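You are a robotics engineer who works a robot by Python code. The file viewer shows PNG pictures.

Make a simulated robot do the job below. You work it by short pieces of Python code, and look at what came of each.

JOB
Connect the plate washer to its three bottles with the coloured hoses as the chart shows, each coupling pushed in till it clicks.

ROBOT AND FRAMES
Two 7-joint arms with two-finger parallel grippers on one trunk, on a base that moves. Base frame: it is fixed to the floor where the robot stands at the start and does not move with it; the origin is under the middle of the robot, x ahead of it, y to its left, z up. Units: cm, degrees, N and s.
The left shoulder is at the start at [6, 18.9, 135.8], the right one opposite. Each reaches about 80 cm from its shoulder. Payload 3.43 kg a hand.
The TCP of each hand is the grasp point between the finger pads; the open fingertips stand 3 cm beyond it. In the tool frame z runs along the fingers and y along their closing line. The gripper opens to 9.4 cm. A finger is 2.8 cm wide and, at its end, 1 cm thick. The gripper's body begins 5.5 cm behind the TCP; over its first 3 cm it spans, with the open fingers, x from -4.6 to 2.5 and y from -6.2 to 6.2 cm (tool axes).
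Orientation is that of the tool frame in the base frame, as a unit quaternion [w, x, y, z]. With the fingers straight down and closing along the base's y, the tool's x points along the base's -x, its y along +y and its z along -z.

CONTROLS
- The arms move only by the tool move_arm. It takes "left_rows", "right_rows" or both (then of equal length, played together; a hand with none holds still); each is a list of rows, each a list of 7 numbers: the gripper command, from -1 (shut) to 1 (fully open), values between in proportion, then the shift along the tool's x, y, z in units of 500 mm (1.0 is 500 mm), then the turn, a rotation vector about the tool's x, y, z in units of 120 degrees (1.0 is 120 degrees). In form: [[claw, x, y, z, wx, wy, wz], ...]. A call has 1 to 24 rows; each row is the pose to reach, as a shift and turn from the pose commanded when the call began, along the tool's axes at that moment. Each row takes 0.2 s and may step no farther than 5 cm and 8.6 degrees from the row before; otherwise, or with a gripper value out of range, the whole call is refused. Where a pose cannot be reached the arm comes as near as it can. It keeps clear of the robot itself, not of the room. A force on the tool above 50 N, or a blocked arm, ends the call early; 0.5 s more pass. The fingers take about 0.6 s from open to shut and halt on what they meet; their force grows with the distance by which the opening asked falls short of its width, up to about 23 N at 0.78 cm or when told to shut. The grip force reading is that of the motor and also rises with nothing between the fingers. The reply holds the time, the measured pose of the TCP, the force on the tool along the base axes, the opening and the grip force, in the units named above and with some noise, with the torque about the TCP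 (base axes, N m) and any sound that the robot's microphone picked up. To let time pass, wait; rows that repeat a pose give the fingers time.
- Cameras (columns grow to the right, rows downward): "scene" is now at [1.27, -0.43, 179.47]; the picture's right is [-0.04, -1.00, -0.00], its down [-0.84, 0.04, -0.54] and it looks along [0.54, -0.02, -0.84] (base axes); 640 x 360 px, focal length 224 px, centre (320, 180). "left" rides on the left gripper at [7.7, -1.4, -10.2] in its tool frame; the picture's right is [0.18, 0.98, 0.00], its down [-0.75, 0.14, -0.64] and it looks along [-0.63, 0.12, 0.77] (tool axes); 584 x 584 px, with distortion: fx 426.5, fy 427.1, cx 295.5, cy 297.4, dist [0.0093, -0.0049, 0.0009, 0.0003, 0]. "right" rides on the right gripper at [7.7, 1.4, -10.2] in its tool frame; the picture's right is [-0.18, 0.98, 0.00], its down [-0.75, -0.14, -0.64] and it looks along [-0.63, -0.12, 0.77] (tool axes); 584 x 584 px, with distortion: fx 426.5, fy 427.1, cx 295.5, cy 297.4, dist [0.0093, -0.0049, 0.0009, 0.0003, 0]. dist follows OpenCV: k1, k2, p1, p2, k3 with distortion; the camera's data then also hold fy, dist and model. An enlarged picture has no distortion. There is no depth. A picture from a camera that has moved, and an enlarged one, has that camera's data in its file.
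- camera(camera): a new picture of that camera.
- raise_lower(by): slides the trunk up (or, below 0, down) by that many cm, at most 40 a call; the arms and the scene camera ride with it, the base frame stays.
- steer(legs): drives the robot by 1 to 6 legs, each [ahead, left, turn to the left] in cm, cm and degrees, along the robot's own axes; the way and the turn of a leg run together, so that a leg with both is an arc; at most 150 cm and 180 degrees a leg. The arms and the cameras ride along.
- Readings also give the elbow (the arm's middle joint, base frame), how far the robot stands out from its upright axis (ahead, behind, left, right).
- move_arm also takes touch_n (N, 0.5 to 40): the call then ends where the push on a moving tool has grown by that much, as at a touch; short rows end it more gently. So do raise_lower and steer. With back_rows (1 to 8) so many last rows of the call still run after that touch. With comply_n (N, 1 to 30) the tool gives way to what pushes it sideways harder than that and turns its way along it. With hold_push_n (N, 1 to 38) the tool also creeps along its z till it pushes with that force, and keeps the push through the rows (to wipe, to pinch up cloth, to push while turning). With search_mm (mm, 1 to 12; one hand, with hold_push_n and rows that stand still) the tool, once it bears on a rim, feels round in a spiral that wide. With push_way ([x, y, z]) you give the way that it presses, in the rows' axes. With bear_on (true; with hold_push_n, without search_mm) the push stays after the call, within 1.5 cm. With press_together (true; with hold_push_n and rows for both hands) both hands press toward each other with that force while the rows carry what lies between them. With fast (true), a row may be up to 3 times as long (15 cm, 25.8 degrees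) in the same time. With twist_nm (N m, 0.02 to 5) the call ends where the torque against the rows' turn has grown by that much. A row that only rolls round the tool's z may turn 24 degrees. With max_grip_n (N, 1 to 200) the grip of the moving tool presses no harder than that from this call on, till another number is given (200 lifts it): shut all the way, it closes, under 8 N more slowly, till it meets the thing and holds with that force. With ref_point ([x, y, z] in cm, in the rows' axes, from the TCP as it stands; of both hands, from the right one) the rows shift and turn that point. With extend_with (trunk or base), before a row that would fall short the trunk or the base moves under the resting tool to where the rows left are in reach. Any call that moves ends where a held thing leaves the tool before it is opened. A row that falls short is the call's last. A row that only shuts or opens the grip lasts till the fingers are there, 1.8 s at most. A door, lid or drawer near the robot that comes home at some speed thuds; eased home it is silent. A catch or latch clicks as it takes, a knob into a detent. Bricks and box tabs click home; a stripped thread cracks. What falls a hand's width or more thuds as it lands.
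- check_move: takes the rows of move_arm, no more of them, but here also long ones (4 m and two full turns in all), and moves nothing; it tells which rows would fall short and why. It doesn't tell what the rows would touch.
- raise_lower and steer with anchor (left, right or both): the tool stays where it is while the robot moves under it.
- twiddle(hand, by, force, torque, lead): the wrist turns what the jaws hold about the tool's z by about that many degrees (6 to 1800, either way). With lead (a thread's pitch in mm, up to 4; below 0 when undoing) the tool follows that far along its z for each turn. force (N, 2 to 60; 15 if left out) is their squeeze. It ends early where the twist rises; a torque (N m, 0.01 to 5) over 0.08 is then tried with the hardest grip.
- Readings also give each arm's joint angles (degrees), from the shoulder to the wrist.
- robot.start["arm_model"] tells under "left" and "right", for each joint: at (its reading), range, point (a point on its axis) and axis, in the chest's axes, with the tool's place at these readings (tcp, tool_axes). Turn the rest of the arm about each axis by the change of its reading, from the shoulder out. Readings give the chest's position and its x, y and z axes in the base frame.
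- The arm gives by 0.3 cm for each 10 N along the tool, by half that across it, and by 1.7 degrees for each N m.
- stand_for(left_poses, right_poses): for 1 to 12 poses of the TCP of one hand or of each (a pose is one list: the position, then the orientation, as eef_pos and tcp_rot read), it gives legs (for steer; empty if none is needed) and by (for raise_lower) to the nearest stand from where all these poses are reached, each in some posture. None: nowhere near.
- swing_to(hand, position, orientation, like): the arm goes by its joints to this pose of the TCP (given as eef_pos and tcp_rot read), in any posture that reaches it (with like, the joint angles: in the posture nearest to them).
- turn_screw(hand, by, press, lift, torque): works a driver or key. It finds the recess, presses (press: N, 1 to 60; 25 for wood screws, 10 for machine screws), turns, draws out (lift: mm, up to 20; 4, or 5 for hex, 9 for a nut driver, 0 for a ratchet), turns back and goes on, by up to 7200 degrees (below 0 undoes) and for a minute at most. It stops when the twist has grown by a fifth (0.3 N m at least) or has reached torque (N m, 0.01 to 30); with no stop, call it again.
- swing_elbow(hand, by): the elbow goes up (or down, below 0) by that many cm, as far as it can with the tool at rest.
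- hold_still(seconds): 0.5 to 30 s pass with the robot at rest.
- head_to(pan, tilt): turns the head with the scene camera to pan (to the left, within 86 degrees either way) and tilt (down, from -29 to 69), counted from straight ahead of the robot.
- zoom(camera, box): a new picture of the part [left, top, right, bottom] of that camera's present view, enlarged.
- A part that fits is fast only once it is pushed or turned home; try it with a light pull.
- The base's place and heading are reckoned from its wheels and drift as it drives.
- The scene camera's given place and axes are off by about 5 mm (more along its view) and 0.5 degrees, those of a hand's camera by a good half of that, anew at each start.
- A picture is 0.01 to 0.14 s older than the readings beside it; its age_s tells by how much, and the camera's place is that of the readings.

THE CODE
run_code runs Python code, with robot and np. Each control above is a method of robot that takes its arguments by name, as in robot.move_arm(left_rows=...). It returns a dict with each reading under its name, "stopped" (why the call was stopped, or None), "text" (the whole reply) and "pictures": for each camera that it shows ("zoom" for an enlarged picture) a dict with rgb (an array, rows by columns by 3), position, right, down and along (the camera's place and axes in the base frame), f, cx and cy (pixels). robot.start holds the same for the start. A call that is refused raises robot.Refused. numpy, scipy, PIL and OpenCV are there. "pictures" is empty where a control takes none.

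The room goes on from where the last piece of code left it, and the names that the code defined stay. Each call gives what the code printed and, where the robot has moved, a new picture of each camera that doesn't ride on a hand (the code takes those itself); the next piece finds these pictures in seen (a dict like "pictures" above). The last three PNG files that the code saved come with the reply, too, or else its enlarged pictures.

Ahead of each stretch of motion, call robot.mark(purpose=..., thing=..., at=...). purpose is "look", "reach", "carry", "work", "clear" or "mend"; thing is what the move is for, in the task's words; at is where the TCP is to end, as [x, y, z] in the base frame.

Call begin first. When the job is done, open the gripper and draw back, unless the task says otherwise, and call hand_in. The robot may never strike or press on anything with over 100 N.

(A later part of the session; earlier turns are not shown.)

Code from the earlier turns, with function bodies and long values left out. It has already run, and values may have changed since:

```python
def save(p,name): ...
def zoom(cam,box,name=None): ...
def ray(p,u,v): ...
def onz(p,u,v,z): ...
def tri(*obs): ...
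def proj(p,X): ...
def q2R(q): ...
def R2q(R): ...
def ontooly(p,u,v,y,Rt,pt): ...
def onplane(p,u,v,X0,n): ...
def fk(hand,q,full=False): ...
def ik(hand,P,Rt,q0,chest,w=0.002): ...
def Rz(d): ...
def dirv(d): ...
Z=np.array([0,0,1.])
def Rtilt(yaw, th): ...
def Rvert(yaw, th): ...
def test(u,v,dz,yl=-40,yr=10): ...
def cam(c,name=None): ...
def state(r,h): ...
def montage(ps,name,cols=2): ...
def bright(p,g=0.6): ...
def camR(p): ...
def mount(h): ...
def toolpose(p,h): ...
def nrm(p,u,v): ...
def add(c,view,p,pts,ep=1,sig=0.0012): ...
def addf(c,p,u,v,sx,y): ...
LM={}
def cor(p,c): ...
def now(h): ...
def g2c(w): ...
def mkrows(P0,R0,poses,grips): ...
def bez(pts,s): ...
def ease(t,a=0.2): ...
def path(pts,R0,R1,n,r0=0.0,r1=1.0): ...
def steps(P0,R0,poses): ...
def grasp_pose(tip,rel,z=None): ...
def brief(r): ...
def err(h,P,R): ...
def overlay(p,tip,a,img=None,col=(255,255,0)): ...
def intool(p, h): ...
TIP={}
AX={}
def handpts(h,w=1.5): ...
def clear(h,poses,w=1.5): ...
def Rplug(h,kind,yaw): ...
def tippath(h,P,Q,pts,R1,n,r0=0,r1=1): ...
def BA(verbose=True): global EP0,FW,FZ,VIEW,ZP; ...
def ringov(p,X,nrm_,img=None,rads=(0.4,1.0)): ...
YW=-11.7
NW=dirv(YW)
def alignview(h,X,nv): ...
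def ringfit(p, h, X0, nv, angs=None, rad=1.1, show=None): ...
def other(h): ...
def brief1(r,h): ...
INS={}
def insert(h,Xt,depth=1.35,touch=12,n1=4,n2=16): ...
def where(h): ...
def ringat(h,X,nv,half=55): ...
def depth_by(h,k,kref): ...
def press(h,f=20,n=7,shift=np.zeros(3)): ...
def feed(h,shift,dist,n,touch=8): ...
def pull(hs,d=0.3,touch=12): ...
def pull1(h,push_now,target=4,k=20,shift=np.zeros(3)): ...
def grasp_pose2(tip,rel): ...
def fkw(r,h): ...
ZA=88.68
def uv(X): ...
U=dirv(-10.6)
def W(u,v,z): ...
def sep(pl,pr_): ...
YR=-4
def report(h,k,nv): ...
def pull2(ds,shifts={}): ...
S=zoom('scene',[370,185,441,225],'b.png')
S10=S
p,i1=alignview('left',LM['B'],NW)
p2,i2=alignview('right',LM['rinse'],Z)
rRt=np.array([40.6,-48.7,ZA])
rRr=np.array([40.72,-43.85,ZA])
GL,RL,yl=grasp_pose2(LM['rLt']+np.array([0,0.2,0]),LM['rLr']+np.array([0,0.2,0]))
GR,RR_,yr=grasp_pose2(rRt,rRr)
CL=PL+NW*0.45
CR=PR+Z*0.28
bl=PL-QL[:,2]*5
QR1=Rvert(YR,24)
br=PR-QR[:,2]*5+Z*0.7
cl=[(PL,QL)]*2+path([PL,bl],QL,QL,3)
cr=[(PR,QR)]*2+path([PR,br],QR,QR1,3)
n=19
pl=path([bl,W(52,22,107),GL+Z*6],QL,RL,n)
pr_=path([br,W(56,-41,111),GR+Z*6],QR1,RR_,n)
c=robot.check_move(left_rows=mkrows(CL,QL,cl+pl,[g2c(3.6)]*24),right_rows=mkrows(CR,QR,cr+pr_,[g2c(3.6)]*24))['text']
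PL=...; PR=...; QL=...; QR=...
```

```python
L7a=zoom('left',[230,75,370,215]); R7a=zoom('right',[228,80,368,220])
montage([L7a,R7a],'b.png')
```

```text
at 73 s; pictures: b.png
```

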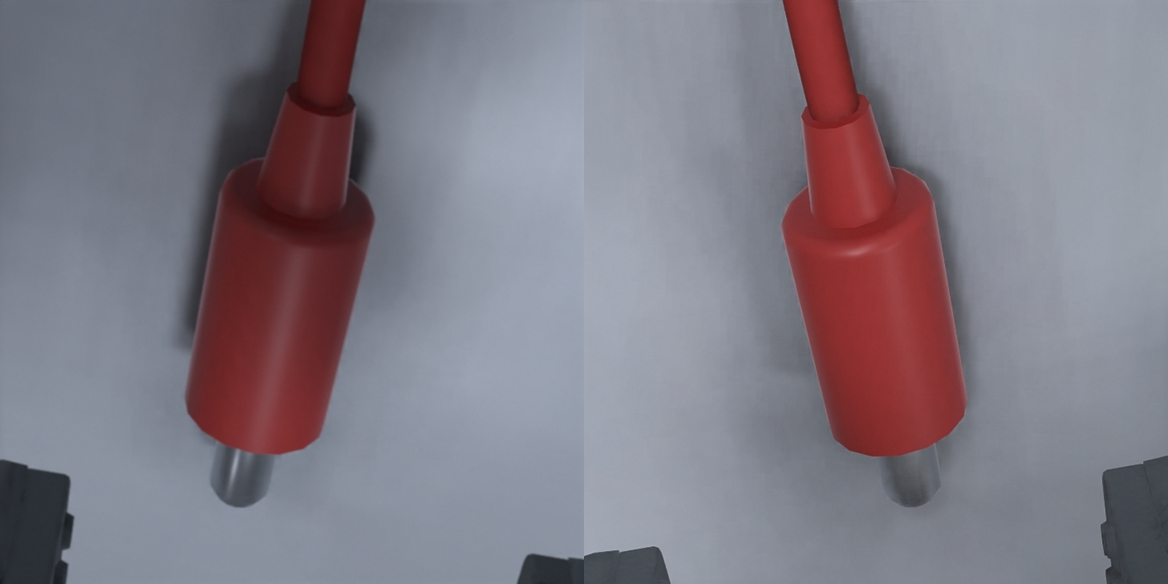

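```python
cL=cor(L7a,'left'); cR=cor(R7a,'right'); GT=3.05
rLt,rLr=onz(cL,239,493,ZA),onz(cL,322,97,ZA); rRt,rRr=onz(cR,329,493,ZA),onz(cR,251,107,ZA)
print(rLt,rLr,np.linalg.norm(rLt-rLr),rRt,rRr,np.linalg.norm(rRt-rRr))
GL,RL,yl=grasp_pose2(rLt,rLr); GR,RR_,yr=grasp_pose2(rRt,rRr); print(GL,yl,GR,yr)
PL,QL=now('left'); PR,QR=now('right'); n=6
pl=path([PL,GL+Z*2.5,GL],QL,RL,n); pr_=path([PR,GR+Z*2.5,GR],QR,RR_,n)
r=robot.move_arm(left_rows=mkrows(PL,QL,pl,[g2c(3.0)]*n),right_rows=mkrows(PR,QR,pr_,[g2c(3.0)]*n)); brief(r)
print(err('left',*pl[-1]),err('right',*pr_[-1]))
L8a=zoom('left',[200,150,400,350]); R8a=zoom('right',[200,150,400,350])
montage([overlay(intool(L8a,'left'),TIP['left'],AX['left'],bright(L8a,.8)),overlay(intool(R8a,'right'),TIP['right'],AX['right'],bright(R8a,.8))],'a.png')
```

```text
[59.27 32.44 88.68] [58.38 27.74 88.68] 4.787783868003971 [ 40.41 -48.69  88.68] [ 40.53 -43.85  88.68] 4.836134004749813
[58.61 28.92 91.27] 79.27667650945232 [ 40.5  -45.11  91.27] -91.40364156764612
stopped: None
time: 75.0
left_eef_pos: [58.22, 28.81, 91.25]
left_tcp_rot: [0.08, -0.634, 0.767, 0.065]
left_ft_force: [-1.1, 0.4, 0.0]
left_torque: [-0.01, -0.01, -0.01]
left_gripper_width: 2.96
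left_gripper_force: 0.0
left_joint angles: [31.6, 41.3, 44.9, 69.6, -29.8, 20.3, 86.2]
left_elbow: [44.22, 20.0, 134.7]
right_eef_pos: [40.56, -45.27, 91.27]
right_tcp_rot: [0.072, 0.712, 0.694, -0.074]
right_ft_force: [-0.4, -1.3, 2.9]
right_torque: [-0.05, 0.07, 0.06]
right_gripper_width: 2.98
right_gripper_force: 0.4
right_joint angles: [15.7, 23.7, 63.6, 79.8, -54.3, 13.1, 118.0]
right_elbow: [32.0, -36.51, 137.36]
left joints allow a turn about the tool's z of: [270.0, -90.0]
right joints allow a turn about the tool's z of: [80.0, -360.0]
chest position: [9.77, -7.03, 125.14]
(array([-0.17,  0.1 , -0.08]), array([-0.23, -0.04, -0.18])) (array([ 0.26, -0.14, -0.09]), array([ 0.22, -0.02, -0.06]))
at 75 s; pictures: scene, a.png
```

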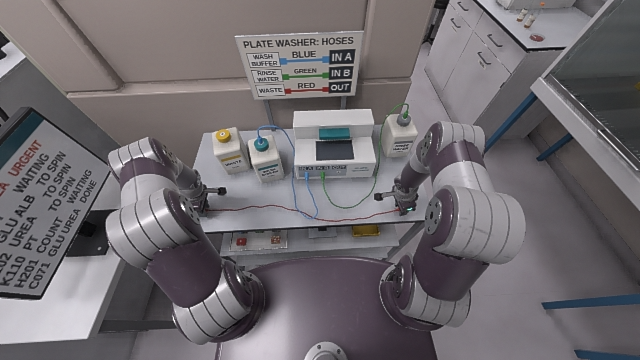

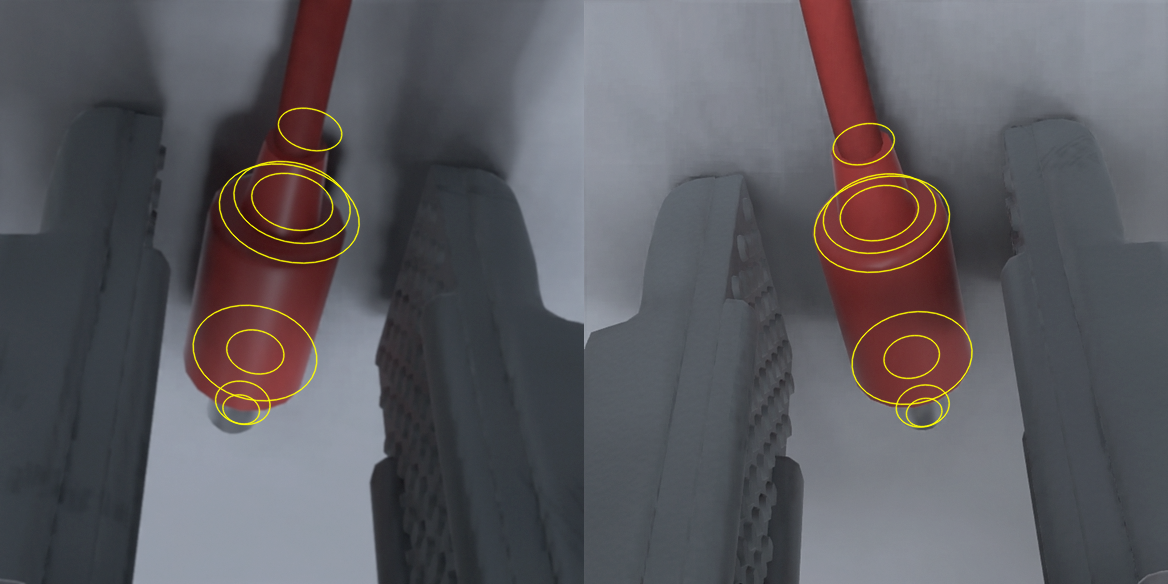

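```python
PL,QL=now('left'); PR,QR=now('right')
r=robot.move_arm(left_rows=mkrows(PL,QL,[(PL-QL[:,1]*0.1,QL)]*2,[g2c(3.0),-1]),right_rows=mkrows(PR,QR,[(PR+Z*0.12,QR)]*2,[g2c(3.0),-1])); brief(r)
L9a=zoom('left',[235,175,365,305]); R9a=zoom('right',[240,175,370,305])
TIP['left']=np.array([-2.95,0,3.19]); TIP['right']=np.array([-2.86,0,3.17])
montage([overlay(intool(L9a,'left'),TIP['left'],AX['left'],bright(L9a,.6)),overlay(intool(R9a,'right'),TIP['right'],AX['right'],bright(R9a,.6))],'a.png')
PL,QL=now('left'); PR,QR=now('right'); tl=PL+QL@TIP['left']; tr=PR+QR@TIP['right']; print(uv(tl),uv(tr))
n=9
pl=tippath('left',PL,QL,[tl+Z*5,W(42,uv(tl)[1]-0.5,95),W(42,uv(tl)[1]-1.0,105)],Rtilt(77,12),n,0.2,1)
pr_=tippath('right',PR,QR,[tr+Z*5,W(42,uv(tr)[1],95),W(42.5,uv(tr)[1],105)],Rtilt(-92,12),n,0.2,1)
print(steps(PL,QL,pl),steps(PR,QR,pr_),sep([(PL,QL)]+pl,[(PR,QR)]+pr_))
for YL in (-20,-14):
    plb=tippath('left',*pl[-1],[W(60,37,113),W(70,31,113)],Rplug('left','v',YL),18,0,1)
    prb=tippath('right',*pr_[-1],[W(52,-28,110),LM['OUT']+Z*7-NW*3.0],Rplug('right','h',YW),18,0,1)
    print(steps(*pl[-1],plb),steps(*pr_[-1],prb),clear('left',plb),clear('right',prb),sep(plb,prb))
    R=plb[-1][1]; pl2=pl[::2]+plb[1::2]+[(LM['waste']+Z*2-R@TIP['left'],R),(LM['waste']-Z*2.3-R@TIP['left'],R)]
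    R=prb[-1][1]; pr2=pr_[::2]+prb[1::2]+[(LM['OUT']-NW*2-R@TIP['right'],R),(LM['OUT']+NW*2-R@TIP['right'],R)]
    print(YL,robot.check_move(left_rows=mkrows(PL,QL,pl2,[-1]*24),right_rows=mkrows(PR,QR,pr2,[-1]*24))['text'],clear('left',[(LM['waste']-Z*1.2-plb[-1][1]@TIP['left'],plb[-1][1])]))
```

```text
stopped: None
time: 75.7
left_eef_pos: [58.29, 28.98, 91.23]
left_tcp_rot: [0.08, -0.634, 0.767, 0.065]
left_ft_force: [0.8, 0.7, -0.2]
left_torque: [0.0, 0.01, -0.03]
left_gripper_width: 1.47
left_gripper_force: 22.9
left_joint angles: [31.6, 41.5, 44.7, 69.5, -29.6, 20.4, 85.9]
left_elbow: [44.22, 20.0, 134.7]
right_eef_pos: [40.5, -45.05, 91.23]
right_tcp_rot: [0.073, 0.712, 0.695, -0.075]
right_ft_force: [0.4, 0.1, -0.2]
right_torque: [0.04, -0.01, -0.01]
right_gripper_width: 1.47
right_gripper_force: 23.0
right_joint angles: [15.5, 23.6, 63.6, 79.8, -54.3, 13.2, 118.0]
right_elbow: [32.0, -36.51, 137.36]
left joints allow a turn about the tool's z of: [270.0, -90.0]
right joints allow a turn about the tool's z of: [80.0, -360.0]
chest position: [9.78, -7.01, 125.14]
[52.21 42.9  88.64] [ 48.83 -40.27  88.82]
(np.float64(3.19), np.float64(0.37)) (np.float64(2.93), np.float64(0.11)) [73.7 73.7 73.7 73.6 73.4 73.3 73.1 72.9 72.7 72.6]
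(np.float64(2.6), np.float64(8.05)) (np.float64(2.16), np.float64(5.58)) {'fing': (8.8, 'waste cap', 17), 'body': (12.2, 'waste', 17), 'cam': (21.3, 'waste cap', 17)} {'fing': (5.0, 'washer', 17), 'body': (11.1, 'washer', 17), 'cam': (17.8, 'washer', 17)} [72.3 71.4 69.8 67.9 65.9 64.2 62.5 60.9 59.5 58.1 56.8 55.5 54.3 53.
 51.9 51.  50.5 50.3]
-20 every row is in reach {'fing': (0.1, 'waste cap', 0), 'body': (1.9, 'waste', 0), 'cam': (10.8, 'waste cap', 0)}
(np.float64(2.6), np.float64(8.29)) (np.float64(2.16), np.float64(5.58)) {'fing': (8.9, 'waste cap', 17), 'body': (12.2, 'buffer', 17), 'cam': (21.3, 'buffer', 2)} {'fing': (5.0, 'washer', 17), 'body': (11.1, 'washer', 17), 'cam': (17.8, 'washer', 17)} [72.3 71.4 69.8 67.9 66.  64.2 62.5 61.  59.5 58.1 56.8 55.6 54.3 53.1
 51.9 51.  50.5 50.3]
-14 every row is in reach {'fing': (0.1, 'waste cap', 0), 'body': (1.8, 'waste', 0), 'cam': (10.9, 'waste cap', 0)}
at 76 s; pictures: scene, a.png
```

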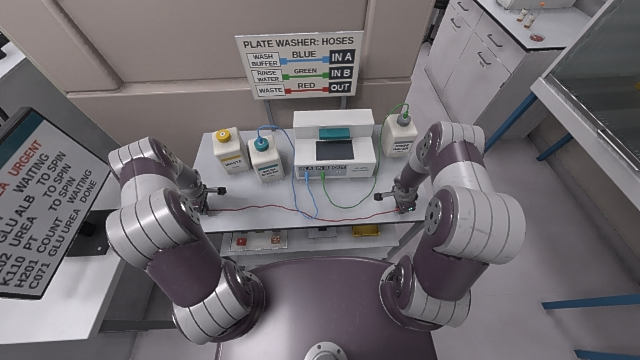

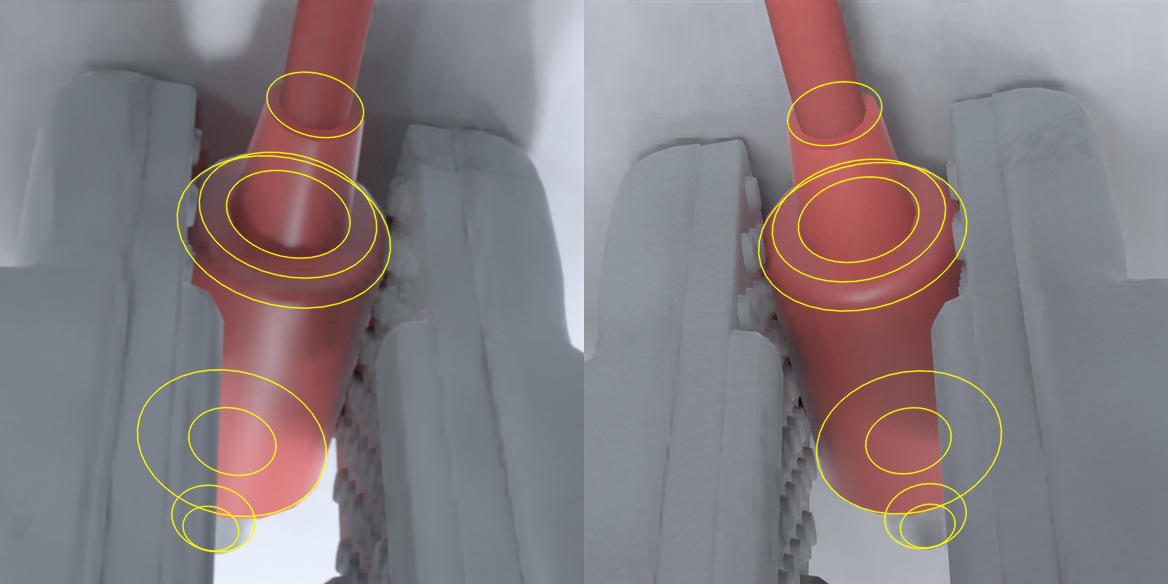

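```python
robot.mark(purpose='carry',thing='red hose to OUT and the waste bottle',at=[float(a) for a in LM['OUT']-Rplug('right','h',YW)@TIP['right']])
r=robot.move_arm(left_rows=mkrows(PL,QL,pl,[-1]*n),right_rows=mkrows(PR,QR,pr_,[-1]*n)); brief(r)
S=zoom('scene',[170,120,440,272],'b.png')
```

```text
stopped: None
time: 78.1
left_eef_pos: [48.04, 29.51, 107.61]
left_tcp_rot: [0.083, -0.619, 0.778, 0.067]
left_ft_force: [0.0, 0.0, 0.4]
left_torque: [-0.01, 0.0, -0.01]
left_gripper_width: 1.47
left_gripper_force: 23.2
left_joint angles: [39.1, 5.1, 41.8, 103.8, -24.1, 23.0, 70.6]
left_elbow: [32.79, 17.61, 149.87]
right_eef_pos: [34.33, -44.1, 107.49]
right_tcp_rot: [0.07, 0.715, 0.691, -0.076]
right_ft_force: [0.0, -0.3, 0.3]
right_torque: [-0.02, 0.03, -0.01]
right_gripper_width: 1.47
right_gripper_force: 23.2
right_joint angles: [19.4, 0.4, 38.3, 119.6, -33.6, 19.2, 93.3]
right_elbow: [22.94, -33.22, 151.24]
left joints allow a turn about the tool's z of: [250.0, -110.0]
right joints allow a turn about the tool's z of: [90.0, -280.0]
chest position: [9.89, -7.17, 125.37]
at 78 s; pictures: scene, b.png
```

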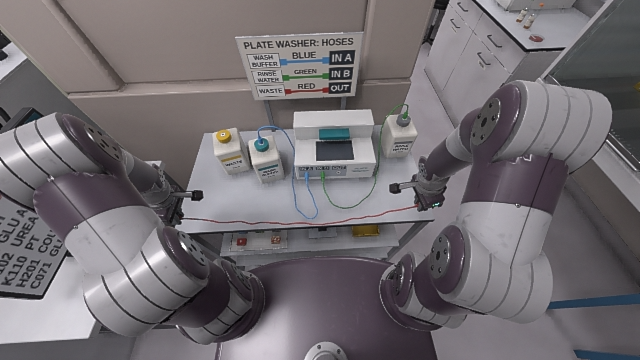

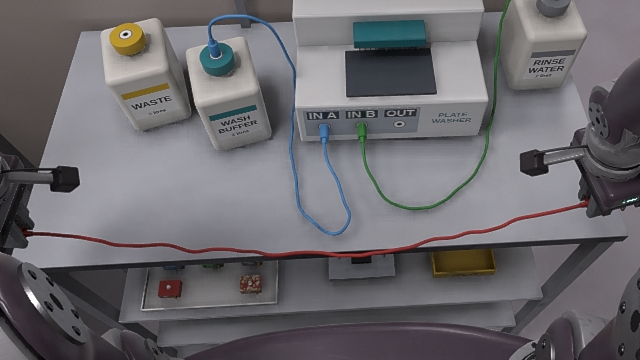

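```python
YL=-15; n=19
PL,QL=now('left'); PR,QR=now('right')
pl=tippath('left',PL,QL,[W(56,38,113),W(64,33,112.5)],Rvert(YL-5,20),n,0,1)
pr_=tippath('right',PR,QR,[W(53,-29,110),LM['OUT']+Z*7-NW*3.0],Rplug('right','h',YW),n,0,1)
print(steps(PL,QL,pl),steps(PR,QR,pr_),clear('left',pl),clear('right',pr_),sep(pl,pr_))
c=robot.check_move(left_rows=mkrows(PL,QL,pl,[-1]*n),right_rows=mkrows(PR,QR,pr_,[-1]*n))['text']; print(c)
if c.startswith('every'):
    r=robot.move_arm(left_rows=mkrows(PL,QL,pl,[-1]*n),right_rows=mkrows(PR,QR,pr_,[-1]*n)); brief(r)
    S=zoom('scene',[170,105,430,251],'b.png'); montage([cam('left'),cam('right')],'a.png')
```

```text
(np.float64(2.05), np.float64(7.33)) (np.float64(2.09), np.float64(5.28)) {'fing': (11.4, 'waste', 18), 'body': (16.9, 'buffer', 18), 'cam': (21.3, 'buffer', 2)} {'fing': (5.0, 'washer', 18), 'body': (11.1, 'washer', 18), 'cam': (17.8, 'washer', 18)} [72.1 71.4 70.2 68.5 66.9 65.3 63.7 62.3 60.9 59.5 58.2 57.  55.7 54.5
 53.3 52.2 51.3 50.9 50.7]
every row is in reach
stopped: None
time: 83.4
left_eef_pos: [66.89, 21.39, 116.38]
left_tcp_rot: [0.102, 0.808, -0.142, 0.562]
left_ft_force: [-0.4, -0.5, 0.3]
left_torque: [0.04, 0.01, -0.02]
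left_gripper_width: 1.47
left_gripper_force: 23.4
left_joint angles: [41.7, 9.9, 51.5, 89.9, 115.8, 54.1, 27.7]
left_elbow: [34.68, 19.65, 145.66]
right_eef_pos: [54.02, -24.45, 102.91]
right_tcp_rot: [0.105, 0.102, 0.989, -0.012]
right_ft_force: [0.6, -0.8, 0.2]
right_torque: [-0.01, -0.04, 0.0]
right_gripper_width: 1.47
right_gripper_force: 23.1
right_joint angles: [-15.5, 30.9, 22.0, 101.3, -14.2, 14.4, 29.9]
right_elbow: [34.62, -24.77, 145.76]
left joints allow a turn about the tool's z of: [220.0, -140.0]
right joints allow a turn about the tool's z of: [140.0, -200.0]
chest position: [9.84, -6.96, 125.44]
at 83 s; pictures: scene, b.png, a.png
```

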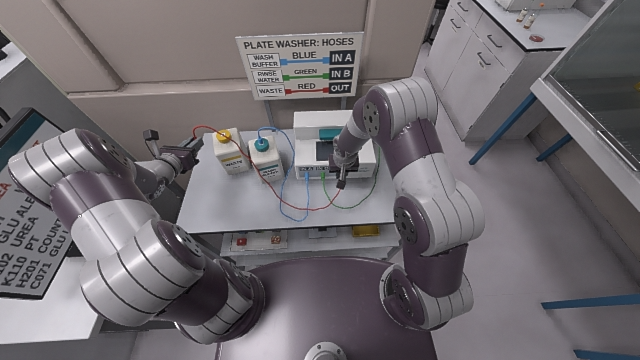

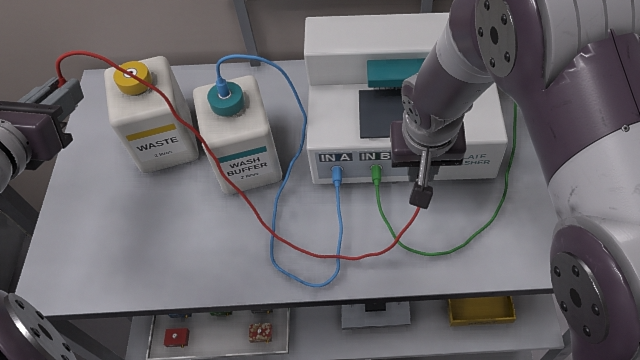

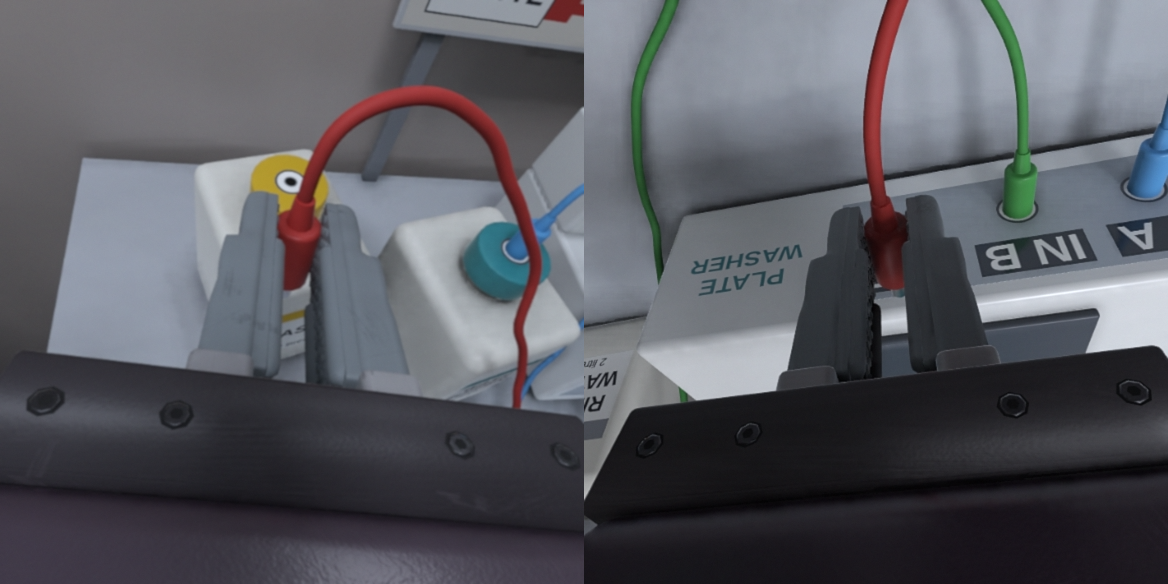

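```python
res,p=ringat('left',LM['waste'],Z,half=45); print(res)
PL,QL=now('left'); PR,QR=now('right'); n=8
XW=PL+QL@res[0]; print(XW,LM['waste'])
if np.linalg.norm(XW-LM['waste'])<0.8: XW=(XW+LM['waste'])/2
else: XW=LM['waste']
pl=tippath('left',PL,QL,[XW+Z*6,XW+Z*2.2],Rplug('left','v',YL),n)
pr_=tippath('right',PR,QR,[LM['OUT']+Z*1-NW*3.2,LM['OUT']-NW*2.1],Rplug('right','h',YW),n)
r=robot.move_arm(left_rows=mkrows(PL,QL,pl,[-1]*n),right_rows=mkrows(PR,QR,pr_,[-1]*n)); brief(r)
print(err('left',*pl[-1]),err('right',*pr_[-1]))
_,i1=alignview('left',LM['waste'],Z); _,i2=alignview('right',LM['OUT'],NW); montage([i1,i2],'a.png')
XWt=report('left','waste',Z); XOt=report('right','OUT',NW)
S=zoom('scene',[170,105,430,251],'b.png'); montage([cam('left'),cam('right')],'c.png')
```

```text
(array([-4.99,  0.51, 17.81]), array([-4.93,  0.51, 17.68]), 60, 0.015, array([292.02, 288.83]))
[ 80.99  15.7  105.43] [ 80.63  15.86 105.78]
stopped: None
time: 85.6
left_eef_pos: [78.18, 16.44, 111.49]
left_tcp_rot: [0.079, 0.771, -0.101, 0.624]
left_ft_force: [0.2, -0.1, -0.9]
left_torque: [0.02, 0.04, 0.02]
left_gripper_width: 1.47
left_gripper_force: 22.9
left_joint angles: [26.5, 29.5, 53.5, 65.8, 141.1, 52.0, 19.1]
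left_elbow: [42.33, 16.83, 137.34]
right_eef_pos: [54.88, -24.65, 96.06]
right_tcp_rot: [0.107, 0.1, 0.989, -0.01]
right_ft_force: [-0.4, 0.1, -0.1]
right_torque: [0.01, -0.03, -0.03]
right_gripper_width: 1.47
right_gripper_force: 23.2
right_joint angles: [-15.1, 39.4, 26.8, 93.6, -21.6, 8.8, 36.8]
right_elbow: [37.92, -24.74, 140.25]
left joints allow a turn about the tool's z of: [210.0, -150.0]
right joints allow a turn about the tool's z of: [140.0, -220.0]
chest position: [9.97, -6.96, 124.88]
(array([0.03, 0.08, 0.13]), array([ 0.3 , -0.08,  0.12])) (array([0.11, 0.12, 0.19]), array([ 0.1 , -0.16,  0.13]))
left waste (array([-5.03, -0.01,  3.47]), array([-5.03, -0.01,  3.47]), 20, 0.0) along 2.09 lat [-0.03 -0.01 -0.16]
right OUT (array([-4.94, -0.06,  3.9 ]), array([-4.96, -0.06,  3.93]), 31, 0.001) along 2.19 lat [ 0.06 -0.06  0.27]
at 86 s; pictures: scene, a.png, b.png, c.png
```

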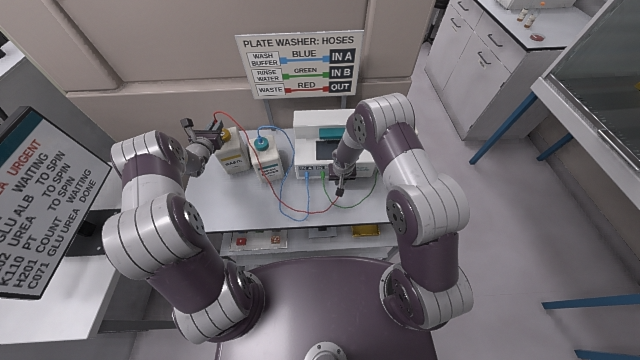

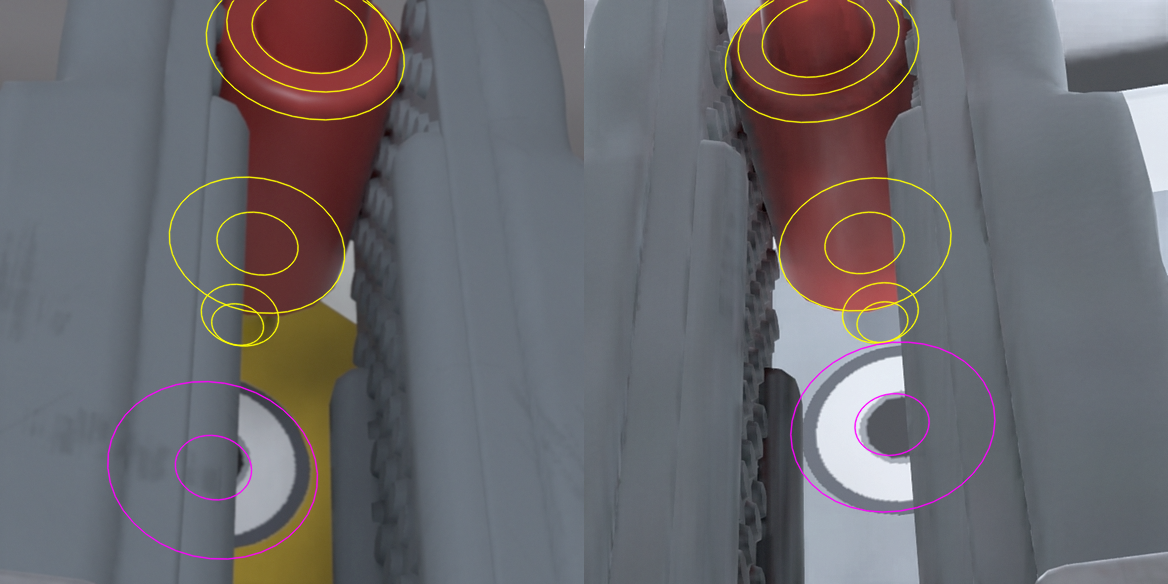

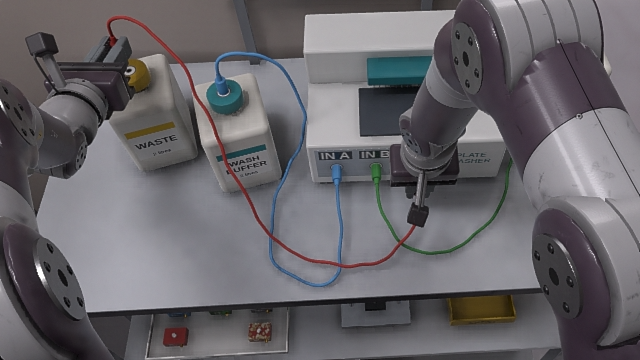

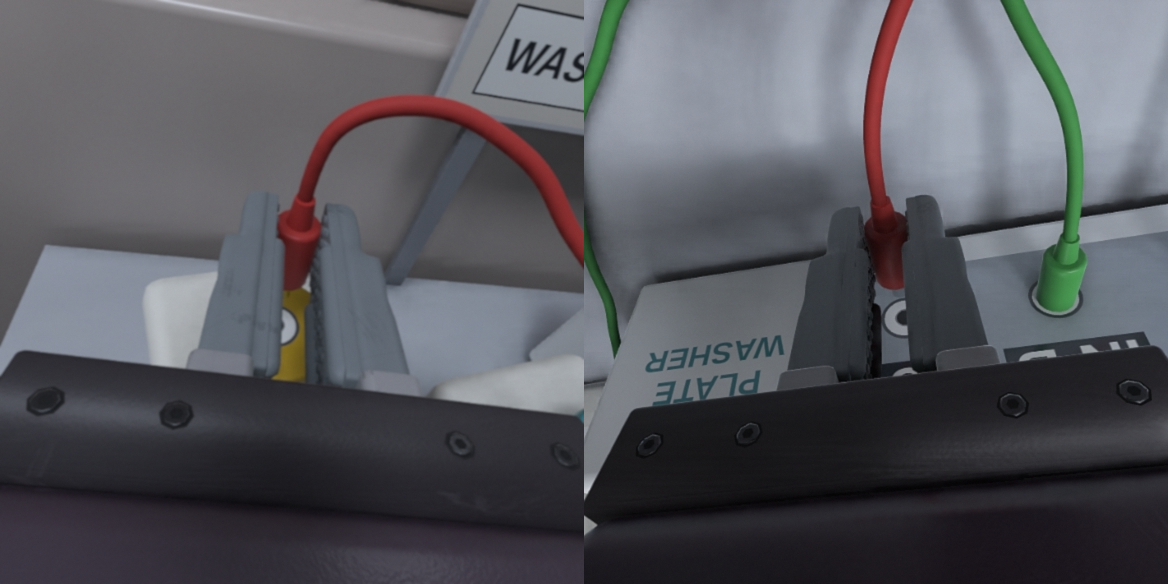

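```python
P,Q=now('right')
robot.mark(purpose='work',thing='red hose coupling into OUT',at=[float(a) for a in LM['OUT']+NW*1.2-Q@TIP['right']])
r=insert('right',XOt+np.array([-0.01,0,-0.05]),depth=0.8,touch=12,n1=4,n2=8)
dep=where('right')
if dep>0.3 and abs(r['right_ft_force'][2])<6:
    r=press('right',20,7)
    if 'snap' in r['text']:
        f=-np.array(r['right_ft_force'])@INS['right'][1]
        p0,_=alignview('right',LM['OUT'],NW)
        r=pull1('right',f,4,18.5)
p,i1=alignview('right',LM['OUT'],NW); montage([bright(p,.7),cam('right')],'a.png')
```

```text
along 2.19 lat [ 0.05 -0.06  0.22]
stopped: None
time: 88.4
right_eef_pos: [57.36, -25.2, 96.03]
right_tcp_rot: [0.106, 0.101, 0.989, -0.011]
right_ft_force: [-6.8, 1.4, 4.6]
right_torque: [0.05, 0.05, 0.02]
right_gripper_width: 1.47
right_gripper_force: 23.2
right_joint angles: [-13.9, 44.9, 21.3, 89.8, -13.8, 12.5, 27.8]
chest position: [9.73, -6.83, 124.85]
tip depth 0.34 off axis [-0.04 -0.18  0.01]
tip depth 0.34 off axis [-0.04 -0.18  0.01]
stopped: None
time: 90.0
right_eef_pos: [58.02, -25.32, 95.9]
right_tcp_rot: [0.099, 0.101, 0.99, -0.01]
right_ft_force: [-17.5, 5.7, 7.4]
right_mean force: [-11.98, 3.66, 5.98]
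right_torque: [0.09, 0.27, -0.02]
right_gripper_width: 1.47
right_gripper_force: 22.6
right_joint angles: [-13.6, 46.8, 19.7, 87.9, -10.8, 14.8, 24.5]
chest position: [9.49, -6.83, 124.84]
heard: snap
tip depth 0.8 off axis [-0.   -0.    0.11]
None []
right [3.2, -1.2, 3.2] None [-0.08, -0.16, -0.04] pull N 3.4 1.47 other [0.5, -0.1, 0.0]
tip depth 0.89 off axis [-0.02 -0.08  0.03]
at 91 s; pictures: scene, a.png
```

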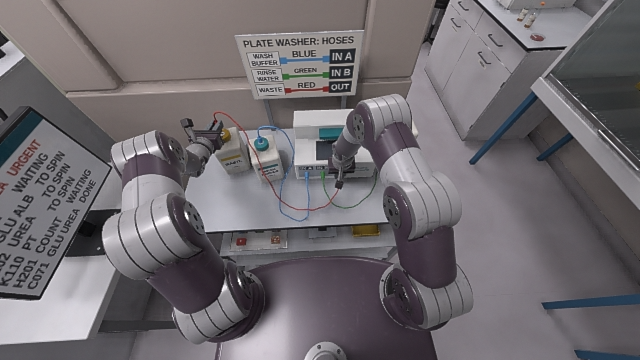

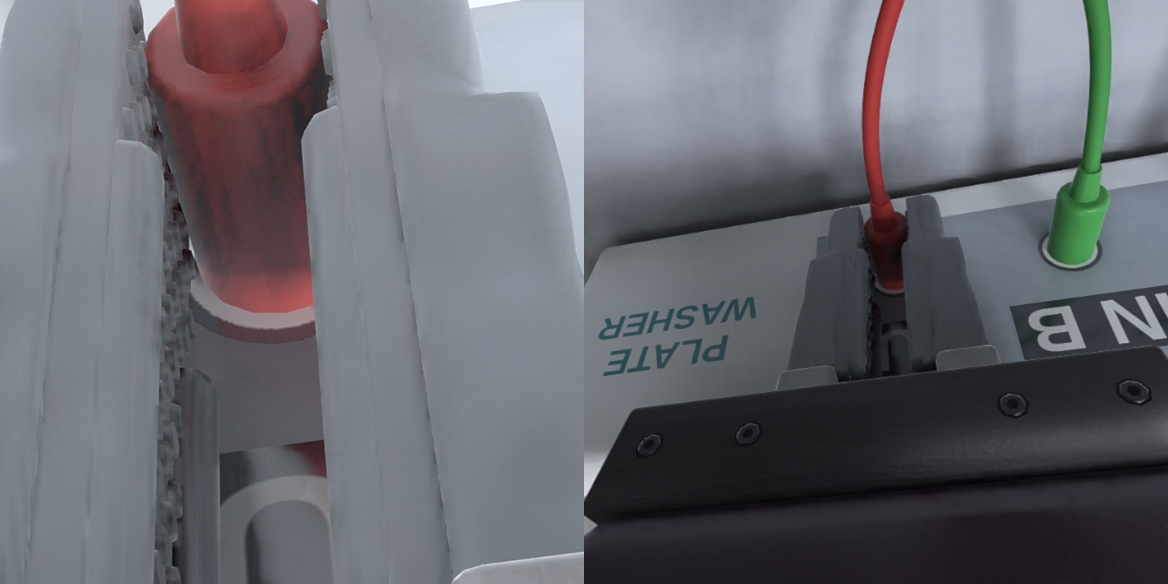

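```python
PR,QR=now('right'); n=9
end=W(44,-30,112)
pr_=[(PR,QR)]+path([PR,PR-QR[:,2]*13,end],QR,Rtilt(-12,5),n)
print(steps(PR,QR,pr_),clear('right',pr_[2:],4))
robot.mark(purpose='clear',thing='red hose coupling in OUT',at=[float(a) for a in end])
r=robot.move_arm(right_rows=mkrows(PR,QR,pr_,[g2c(3.6)]*4+[1.0]*(n-3))); brief1(r,'right')
XWt=report('left','waste',Z)
P,Q=now('left')
robot.mark(purpose='work',thing='red hose coupling into the waste bottle',at=[float(a) for a in P+Q@XWt-Z*1.2-Q@TIP['left']])
if np.linalg.norm(XWt-np.array([-5.03,0,3.47]))<0.5:
    r=insert('left',XWt+np.array([-0.01,0,-0.06]),depth=0.8,touch=12,n1=4,n2=8)
    dep=where('left')
    if r['stopped'] is None and dep>0.3 and np.linalg.norm(r['left_ft_force'][:2])<5:
        r=press('left',20,7)
        if 'snap' in r['text']:
            f=-np.array(r['left_ft_force'])@INS['left'][1]
            r=pull1('left',f,4,16,[-0.1,0.02,0])
p,i1=alignview('left',LM['waste'],Z); montage([bright(p,.7),cam('left')],'a.png')
```

```text
(np.float64(5.03), np.float64(1.06)) {'fing': (1.9, 'washer', 0), 'body': (7.1, 'washer', 0), 'cam': (13.5, 'washer', 0)}
Traceback (most recent call last):
  File "code60", line 7, in <module>
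    r=robot.move_arm(right_rows=mkrows(PR,QR,pr_,[g2c(3.6)]*4+[1.0]*(n-3))); brief1(r,'right')
Refused: row 8 steps farther than a row can; nothing moved
at 91 s; pictures: scene
```

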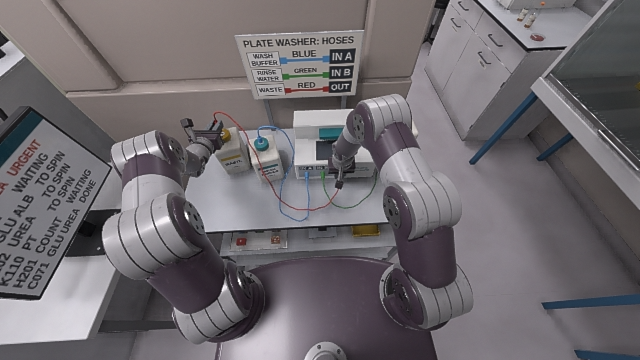

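```python
n=11
pr_=[(PR,QR)]+path([PR,PR-QR[:,2]*13,end],QR,Rtilt(-12,5),n)
print(steps(PR,QR,pr_))
r=robot.move_arm(right_rows=mkrows(PR,QR,pr_,[g2c(3.6)]*5+[1.0]*(n-4))); brief1(r,'right')
XWt=report('left','waste',Z)
P,Q=now('left')
robot.mark(purpose='work',thing='red hose coupling into the waste bottle',at=[float(a) for a in P+Q@XWt-Z*1.2-Q@TIP['left']])
if np.linalg.norm(XWt-np.array([-5.03,0,3.47]))<0.5:
    r=insert('left',XWt+np.array([-0.01,0,-0.06]),depth=0.8,touch=12,n1=4,n2=8)
    dep=where('left')
    if r['stopped'] is None and dep>0.3 and np.linalg.norm(r['left_ft_force'][:2])<5:
        r=press('left',20,7)
        if 'snap' in r['text']:
            f=-np.array(r['left_ft_force'])@INS['left'][1]
            r=pull1('left',f,4,16,[-0.1,0.02,0])
p,i1=alignview('left',LM['waste'],Z); montage([bright(p,.7),cam('left')],'a.png')
```

```text
(np.float64(4.31), np.float64(0.87))
stopped: None
time: 94.8
right_eef_pos: [37.57, -37.7, 111.89]
right_tcp_rot: [0.041, 0.1, 0.994, -0.004]
right_ft_force: [-0.7, -0.2, 0.6]
right_torque: [0.03, 0.0, 0.0]
right_gripper_width: 9.39
right_gripper_force: 0.1
right_joint angles: [13.3, 1.9, 19.7, 128.8, 2.8, 25.1, -15.2]
chest position: [9.86, -7.08, 124.98]
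left waste (array([-5.01, -0.02,  3.42]), array([-5.01, -0.02,  3.43]), 20, 0.0) along 2.06 lat [-0.04 -0.02 -0.2 ]
along 2.06 lat [-0.06 -0.02 -0.26]
stopped: None
time: 97.4
left_eef_pos: [77.94, 16.48, 108.98]
left_tcp_rot: [0.08, 0.769, -0.103, 0.626]
left_ft_force: [0.9, -0.7, 4.6]
left_torque: [-0.04, -0.11, 0.01]
left_gripper_width: 1.47
left_gripper_force: 23.0
left_joint angles: [26.8, 26.7, 72.5, 45.0, 138.5, 48.9, 23.0]
chest position: [9.8, -7.0, 124.9]
tip depth 0.4 off axis [-0.07 -0.11 -0.  ]
tip depth 0.4 off axis [-0.07 -0.11 -0.  ]
stopped: None
time: 98.9
left_eef_pos: [77.82, 16.48, 108.22]
left_tcp_rot: [0.079, 0.763, -0.102, 0.633]
left_ft_force: [-0.8, 1.6, 19.1]
left_mean force: [-0.49, 0.64, 12.51]
left_torque: [-0.1, -0.29, 0.04]
left_gripper_width: 1.47
left_gripper_force: 23.8
left_joint angles: [26.8, 29.3, 72.3, 43.3, 139.5, 50.3, 21.9]
chest position: [9.51, -7.15, 124.86]
heard: snap
tip depth 1.06 off axis [-0.02 -0.02 -0.  ]
None []
left [3.2, 0.1, -6.2] None [0.07, -0.05, 0.04] pull N 6.2 1.47 other [0.1, 0.4, -0.1]
tip depth 1.01 off axis [-0.06 -0.08 -0.  ]
at 100 s; pictures: scene, a.png
```

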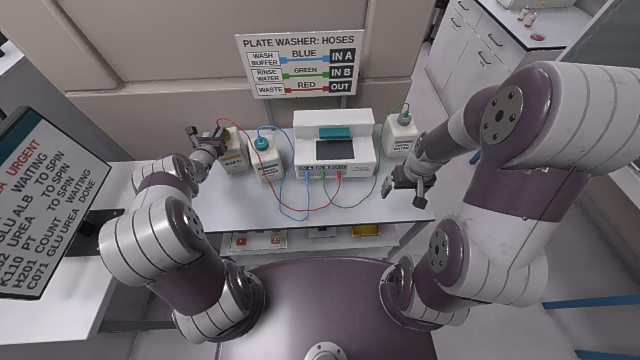

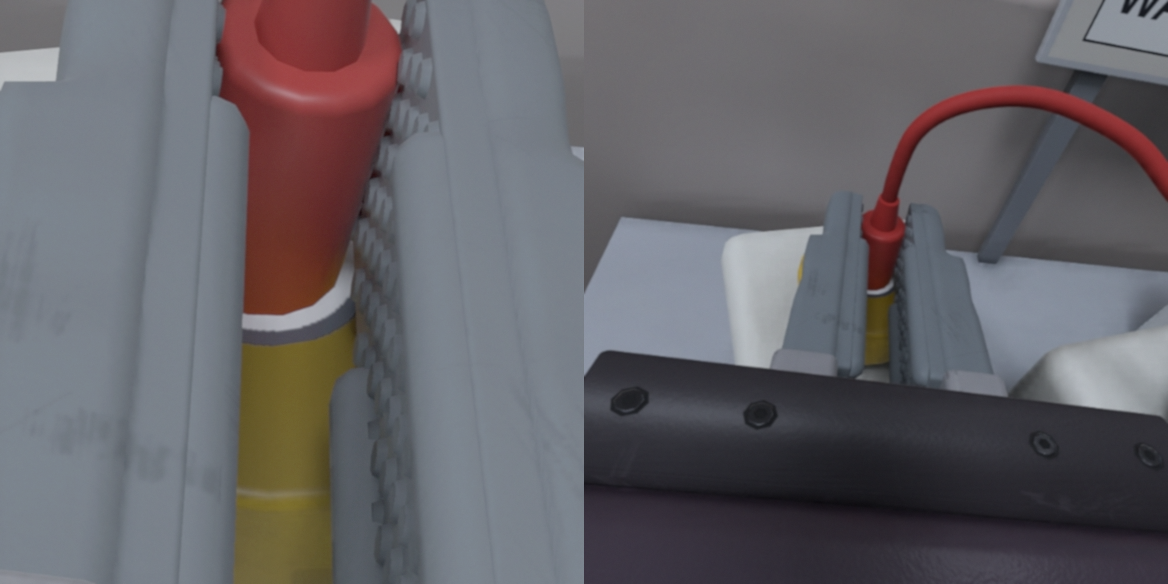

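```python
PL,QL=now('left'); CL=PL+Z*0.3-U*0.08; n=12
end=W(52,33,116)
pl=[(PL,QL)]*2+path([PL,PL-QL[:,2]*9+Z*0.5,end],QL,Rvert(-35,48),n)
g=[-1]+[g2c(3.6)]*6+[1.0]*(n-5)
print(steps(PL,QL,pl),clear('left',pl[3:],4))
c=robot.check_move(left_rows=mkrows(CL,QL,pl,g))['text']; print(c)
if c.startswith('every'):
    robot.mark(purpose='clear',thing='red hose coupling in the waste bottle',at=[float(a) for a in end])
    r=robot.move_arm(left_rows=mkrows(CL,QL,pl,g)); brief(r)
    F1=zoom('scene',[190,100,430,235],'a.png')
    montage([zoom('scene',[290,158,358,196]),zoom('scene',[205,115,285,160]),zoom('scene',[372,98,443,138]),zoom('scene',[232,28,368,104])],'b.png')
    montage([cam('left'),cam('right')],'c.png')
```

```text
(np.float64(2.71), np.float64(4.25)) {'fing': (0.6, 'waste cap', 0), 'body': (3.7, 'waste', 0), 'cam': (12.4, 'waste cap', 0)}
every row is in reach
stopped: None
time: 104.4
left_eef_pos: [56.9, 23.1, 115.83]
left_tcp_rot: [0.11, 0.888, -0.282, 0.347]
left_ft_force: [0.4, 0.7, 1.5]
left_torque: [0.01, -0.03, 0.03]
left_gripper_width: 9.41
left_gripper_force: 0.2
left_joint angles: [48.9, -2.7, 49.4, 92.6, 63.0, 46.6, 58.8]
left_elbow: [29.39, 18.46, 149.28]
right_eef_pos: [37.47, -37.6, 112.07]
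right_tcp_rot: [0.04, 0.101, 0.994, -0.005]
right_ft_force: [0.4, 0.3, 0.1]
right_torque: [0.0, 0.03, -0.01]
right_gripper_width: 9.39
right_gripper_force: 0.1
right_joint angles: [13.2, 3.4, 17.7, 129.8, 2.4, 24.6, -14.6]
right_elbow: [20.94, -30.82, 154.45]
left joints allow a turn about the tool's z of: [240.0, -120.0]
chest position: [9.7, -7.0, 124.96]
at 104 s; pictures: scene, a.png, b.png, c.png
```

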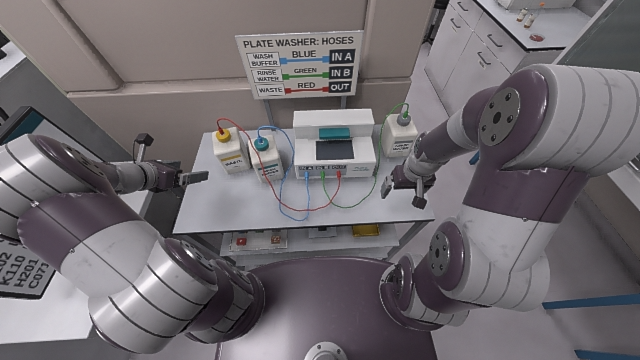

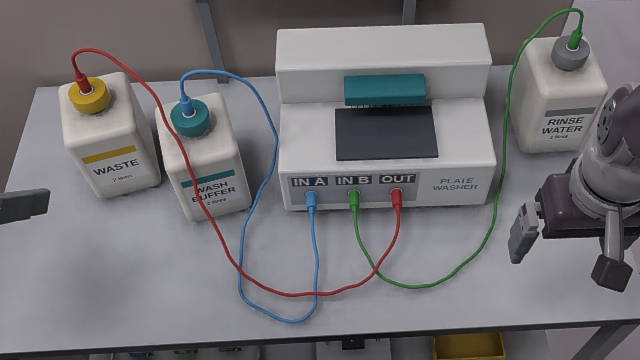

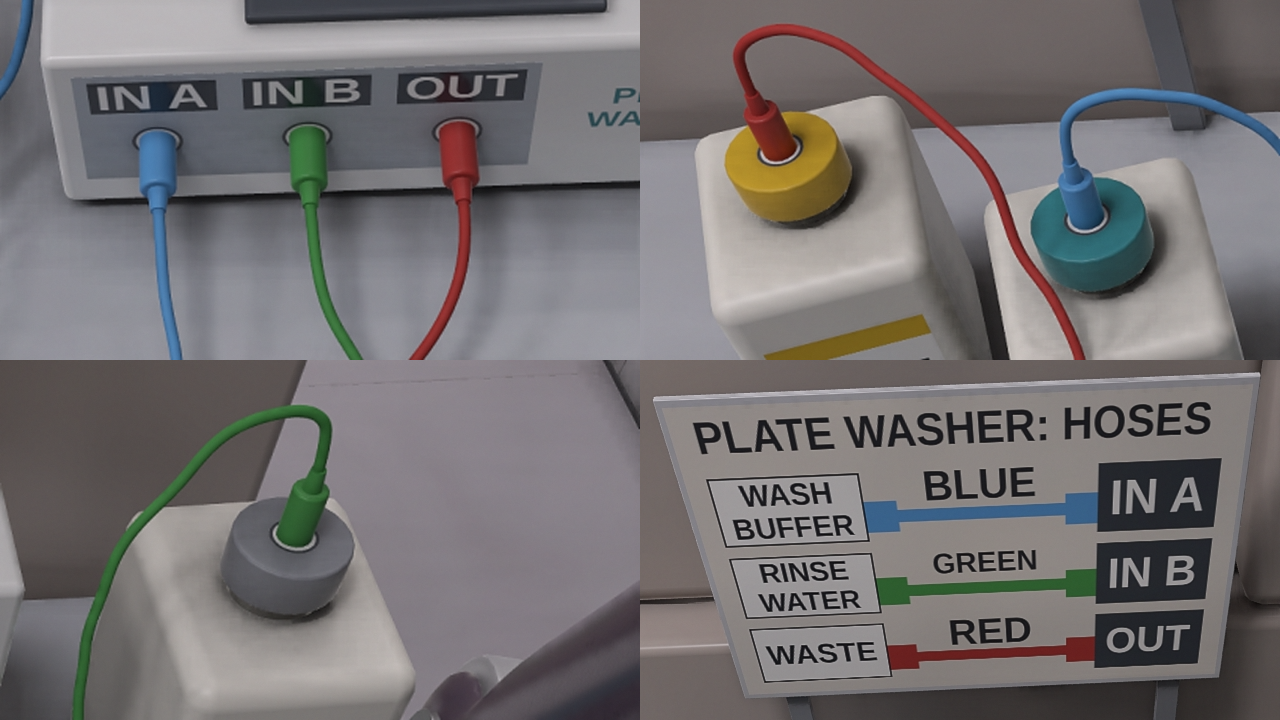

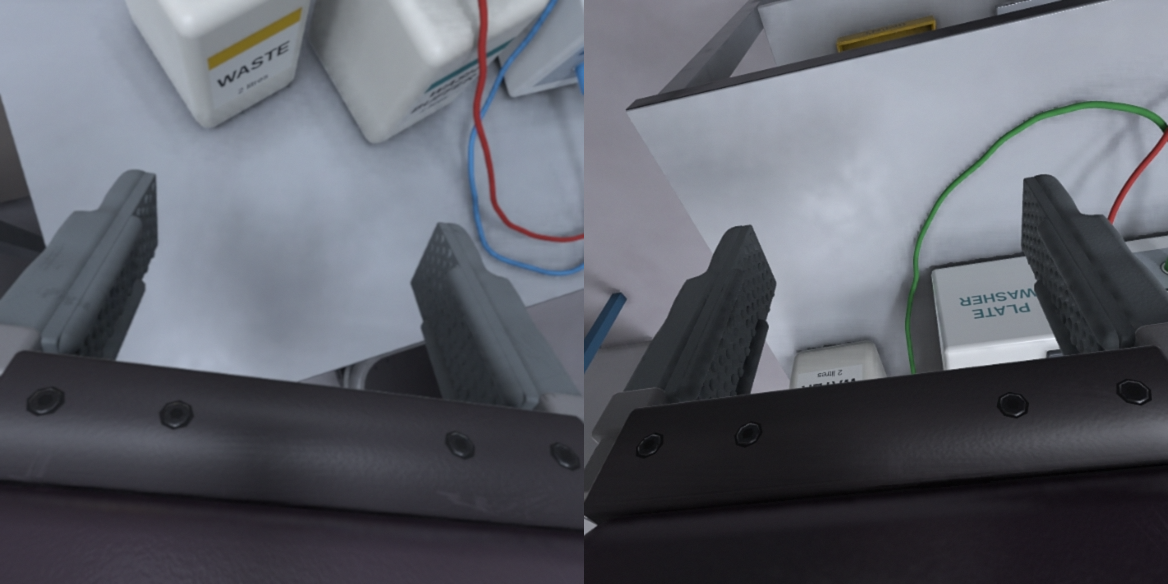

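Request:
hand_in()

```text
Handed in.
```

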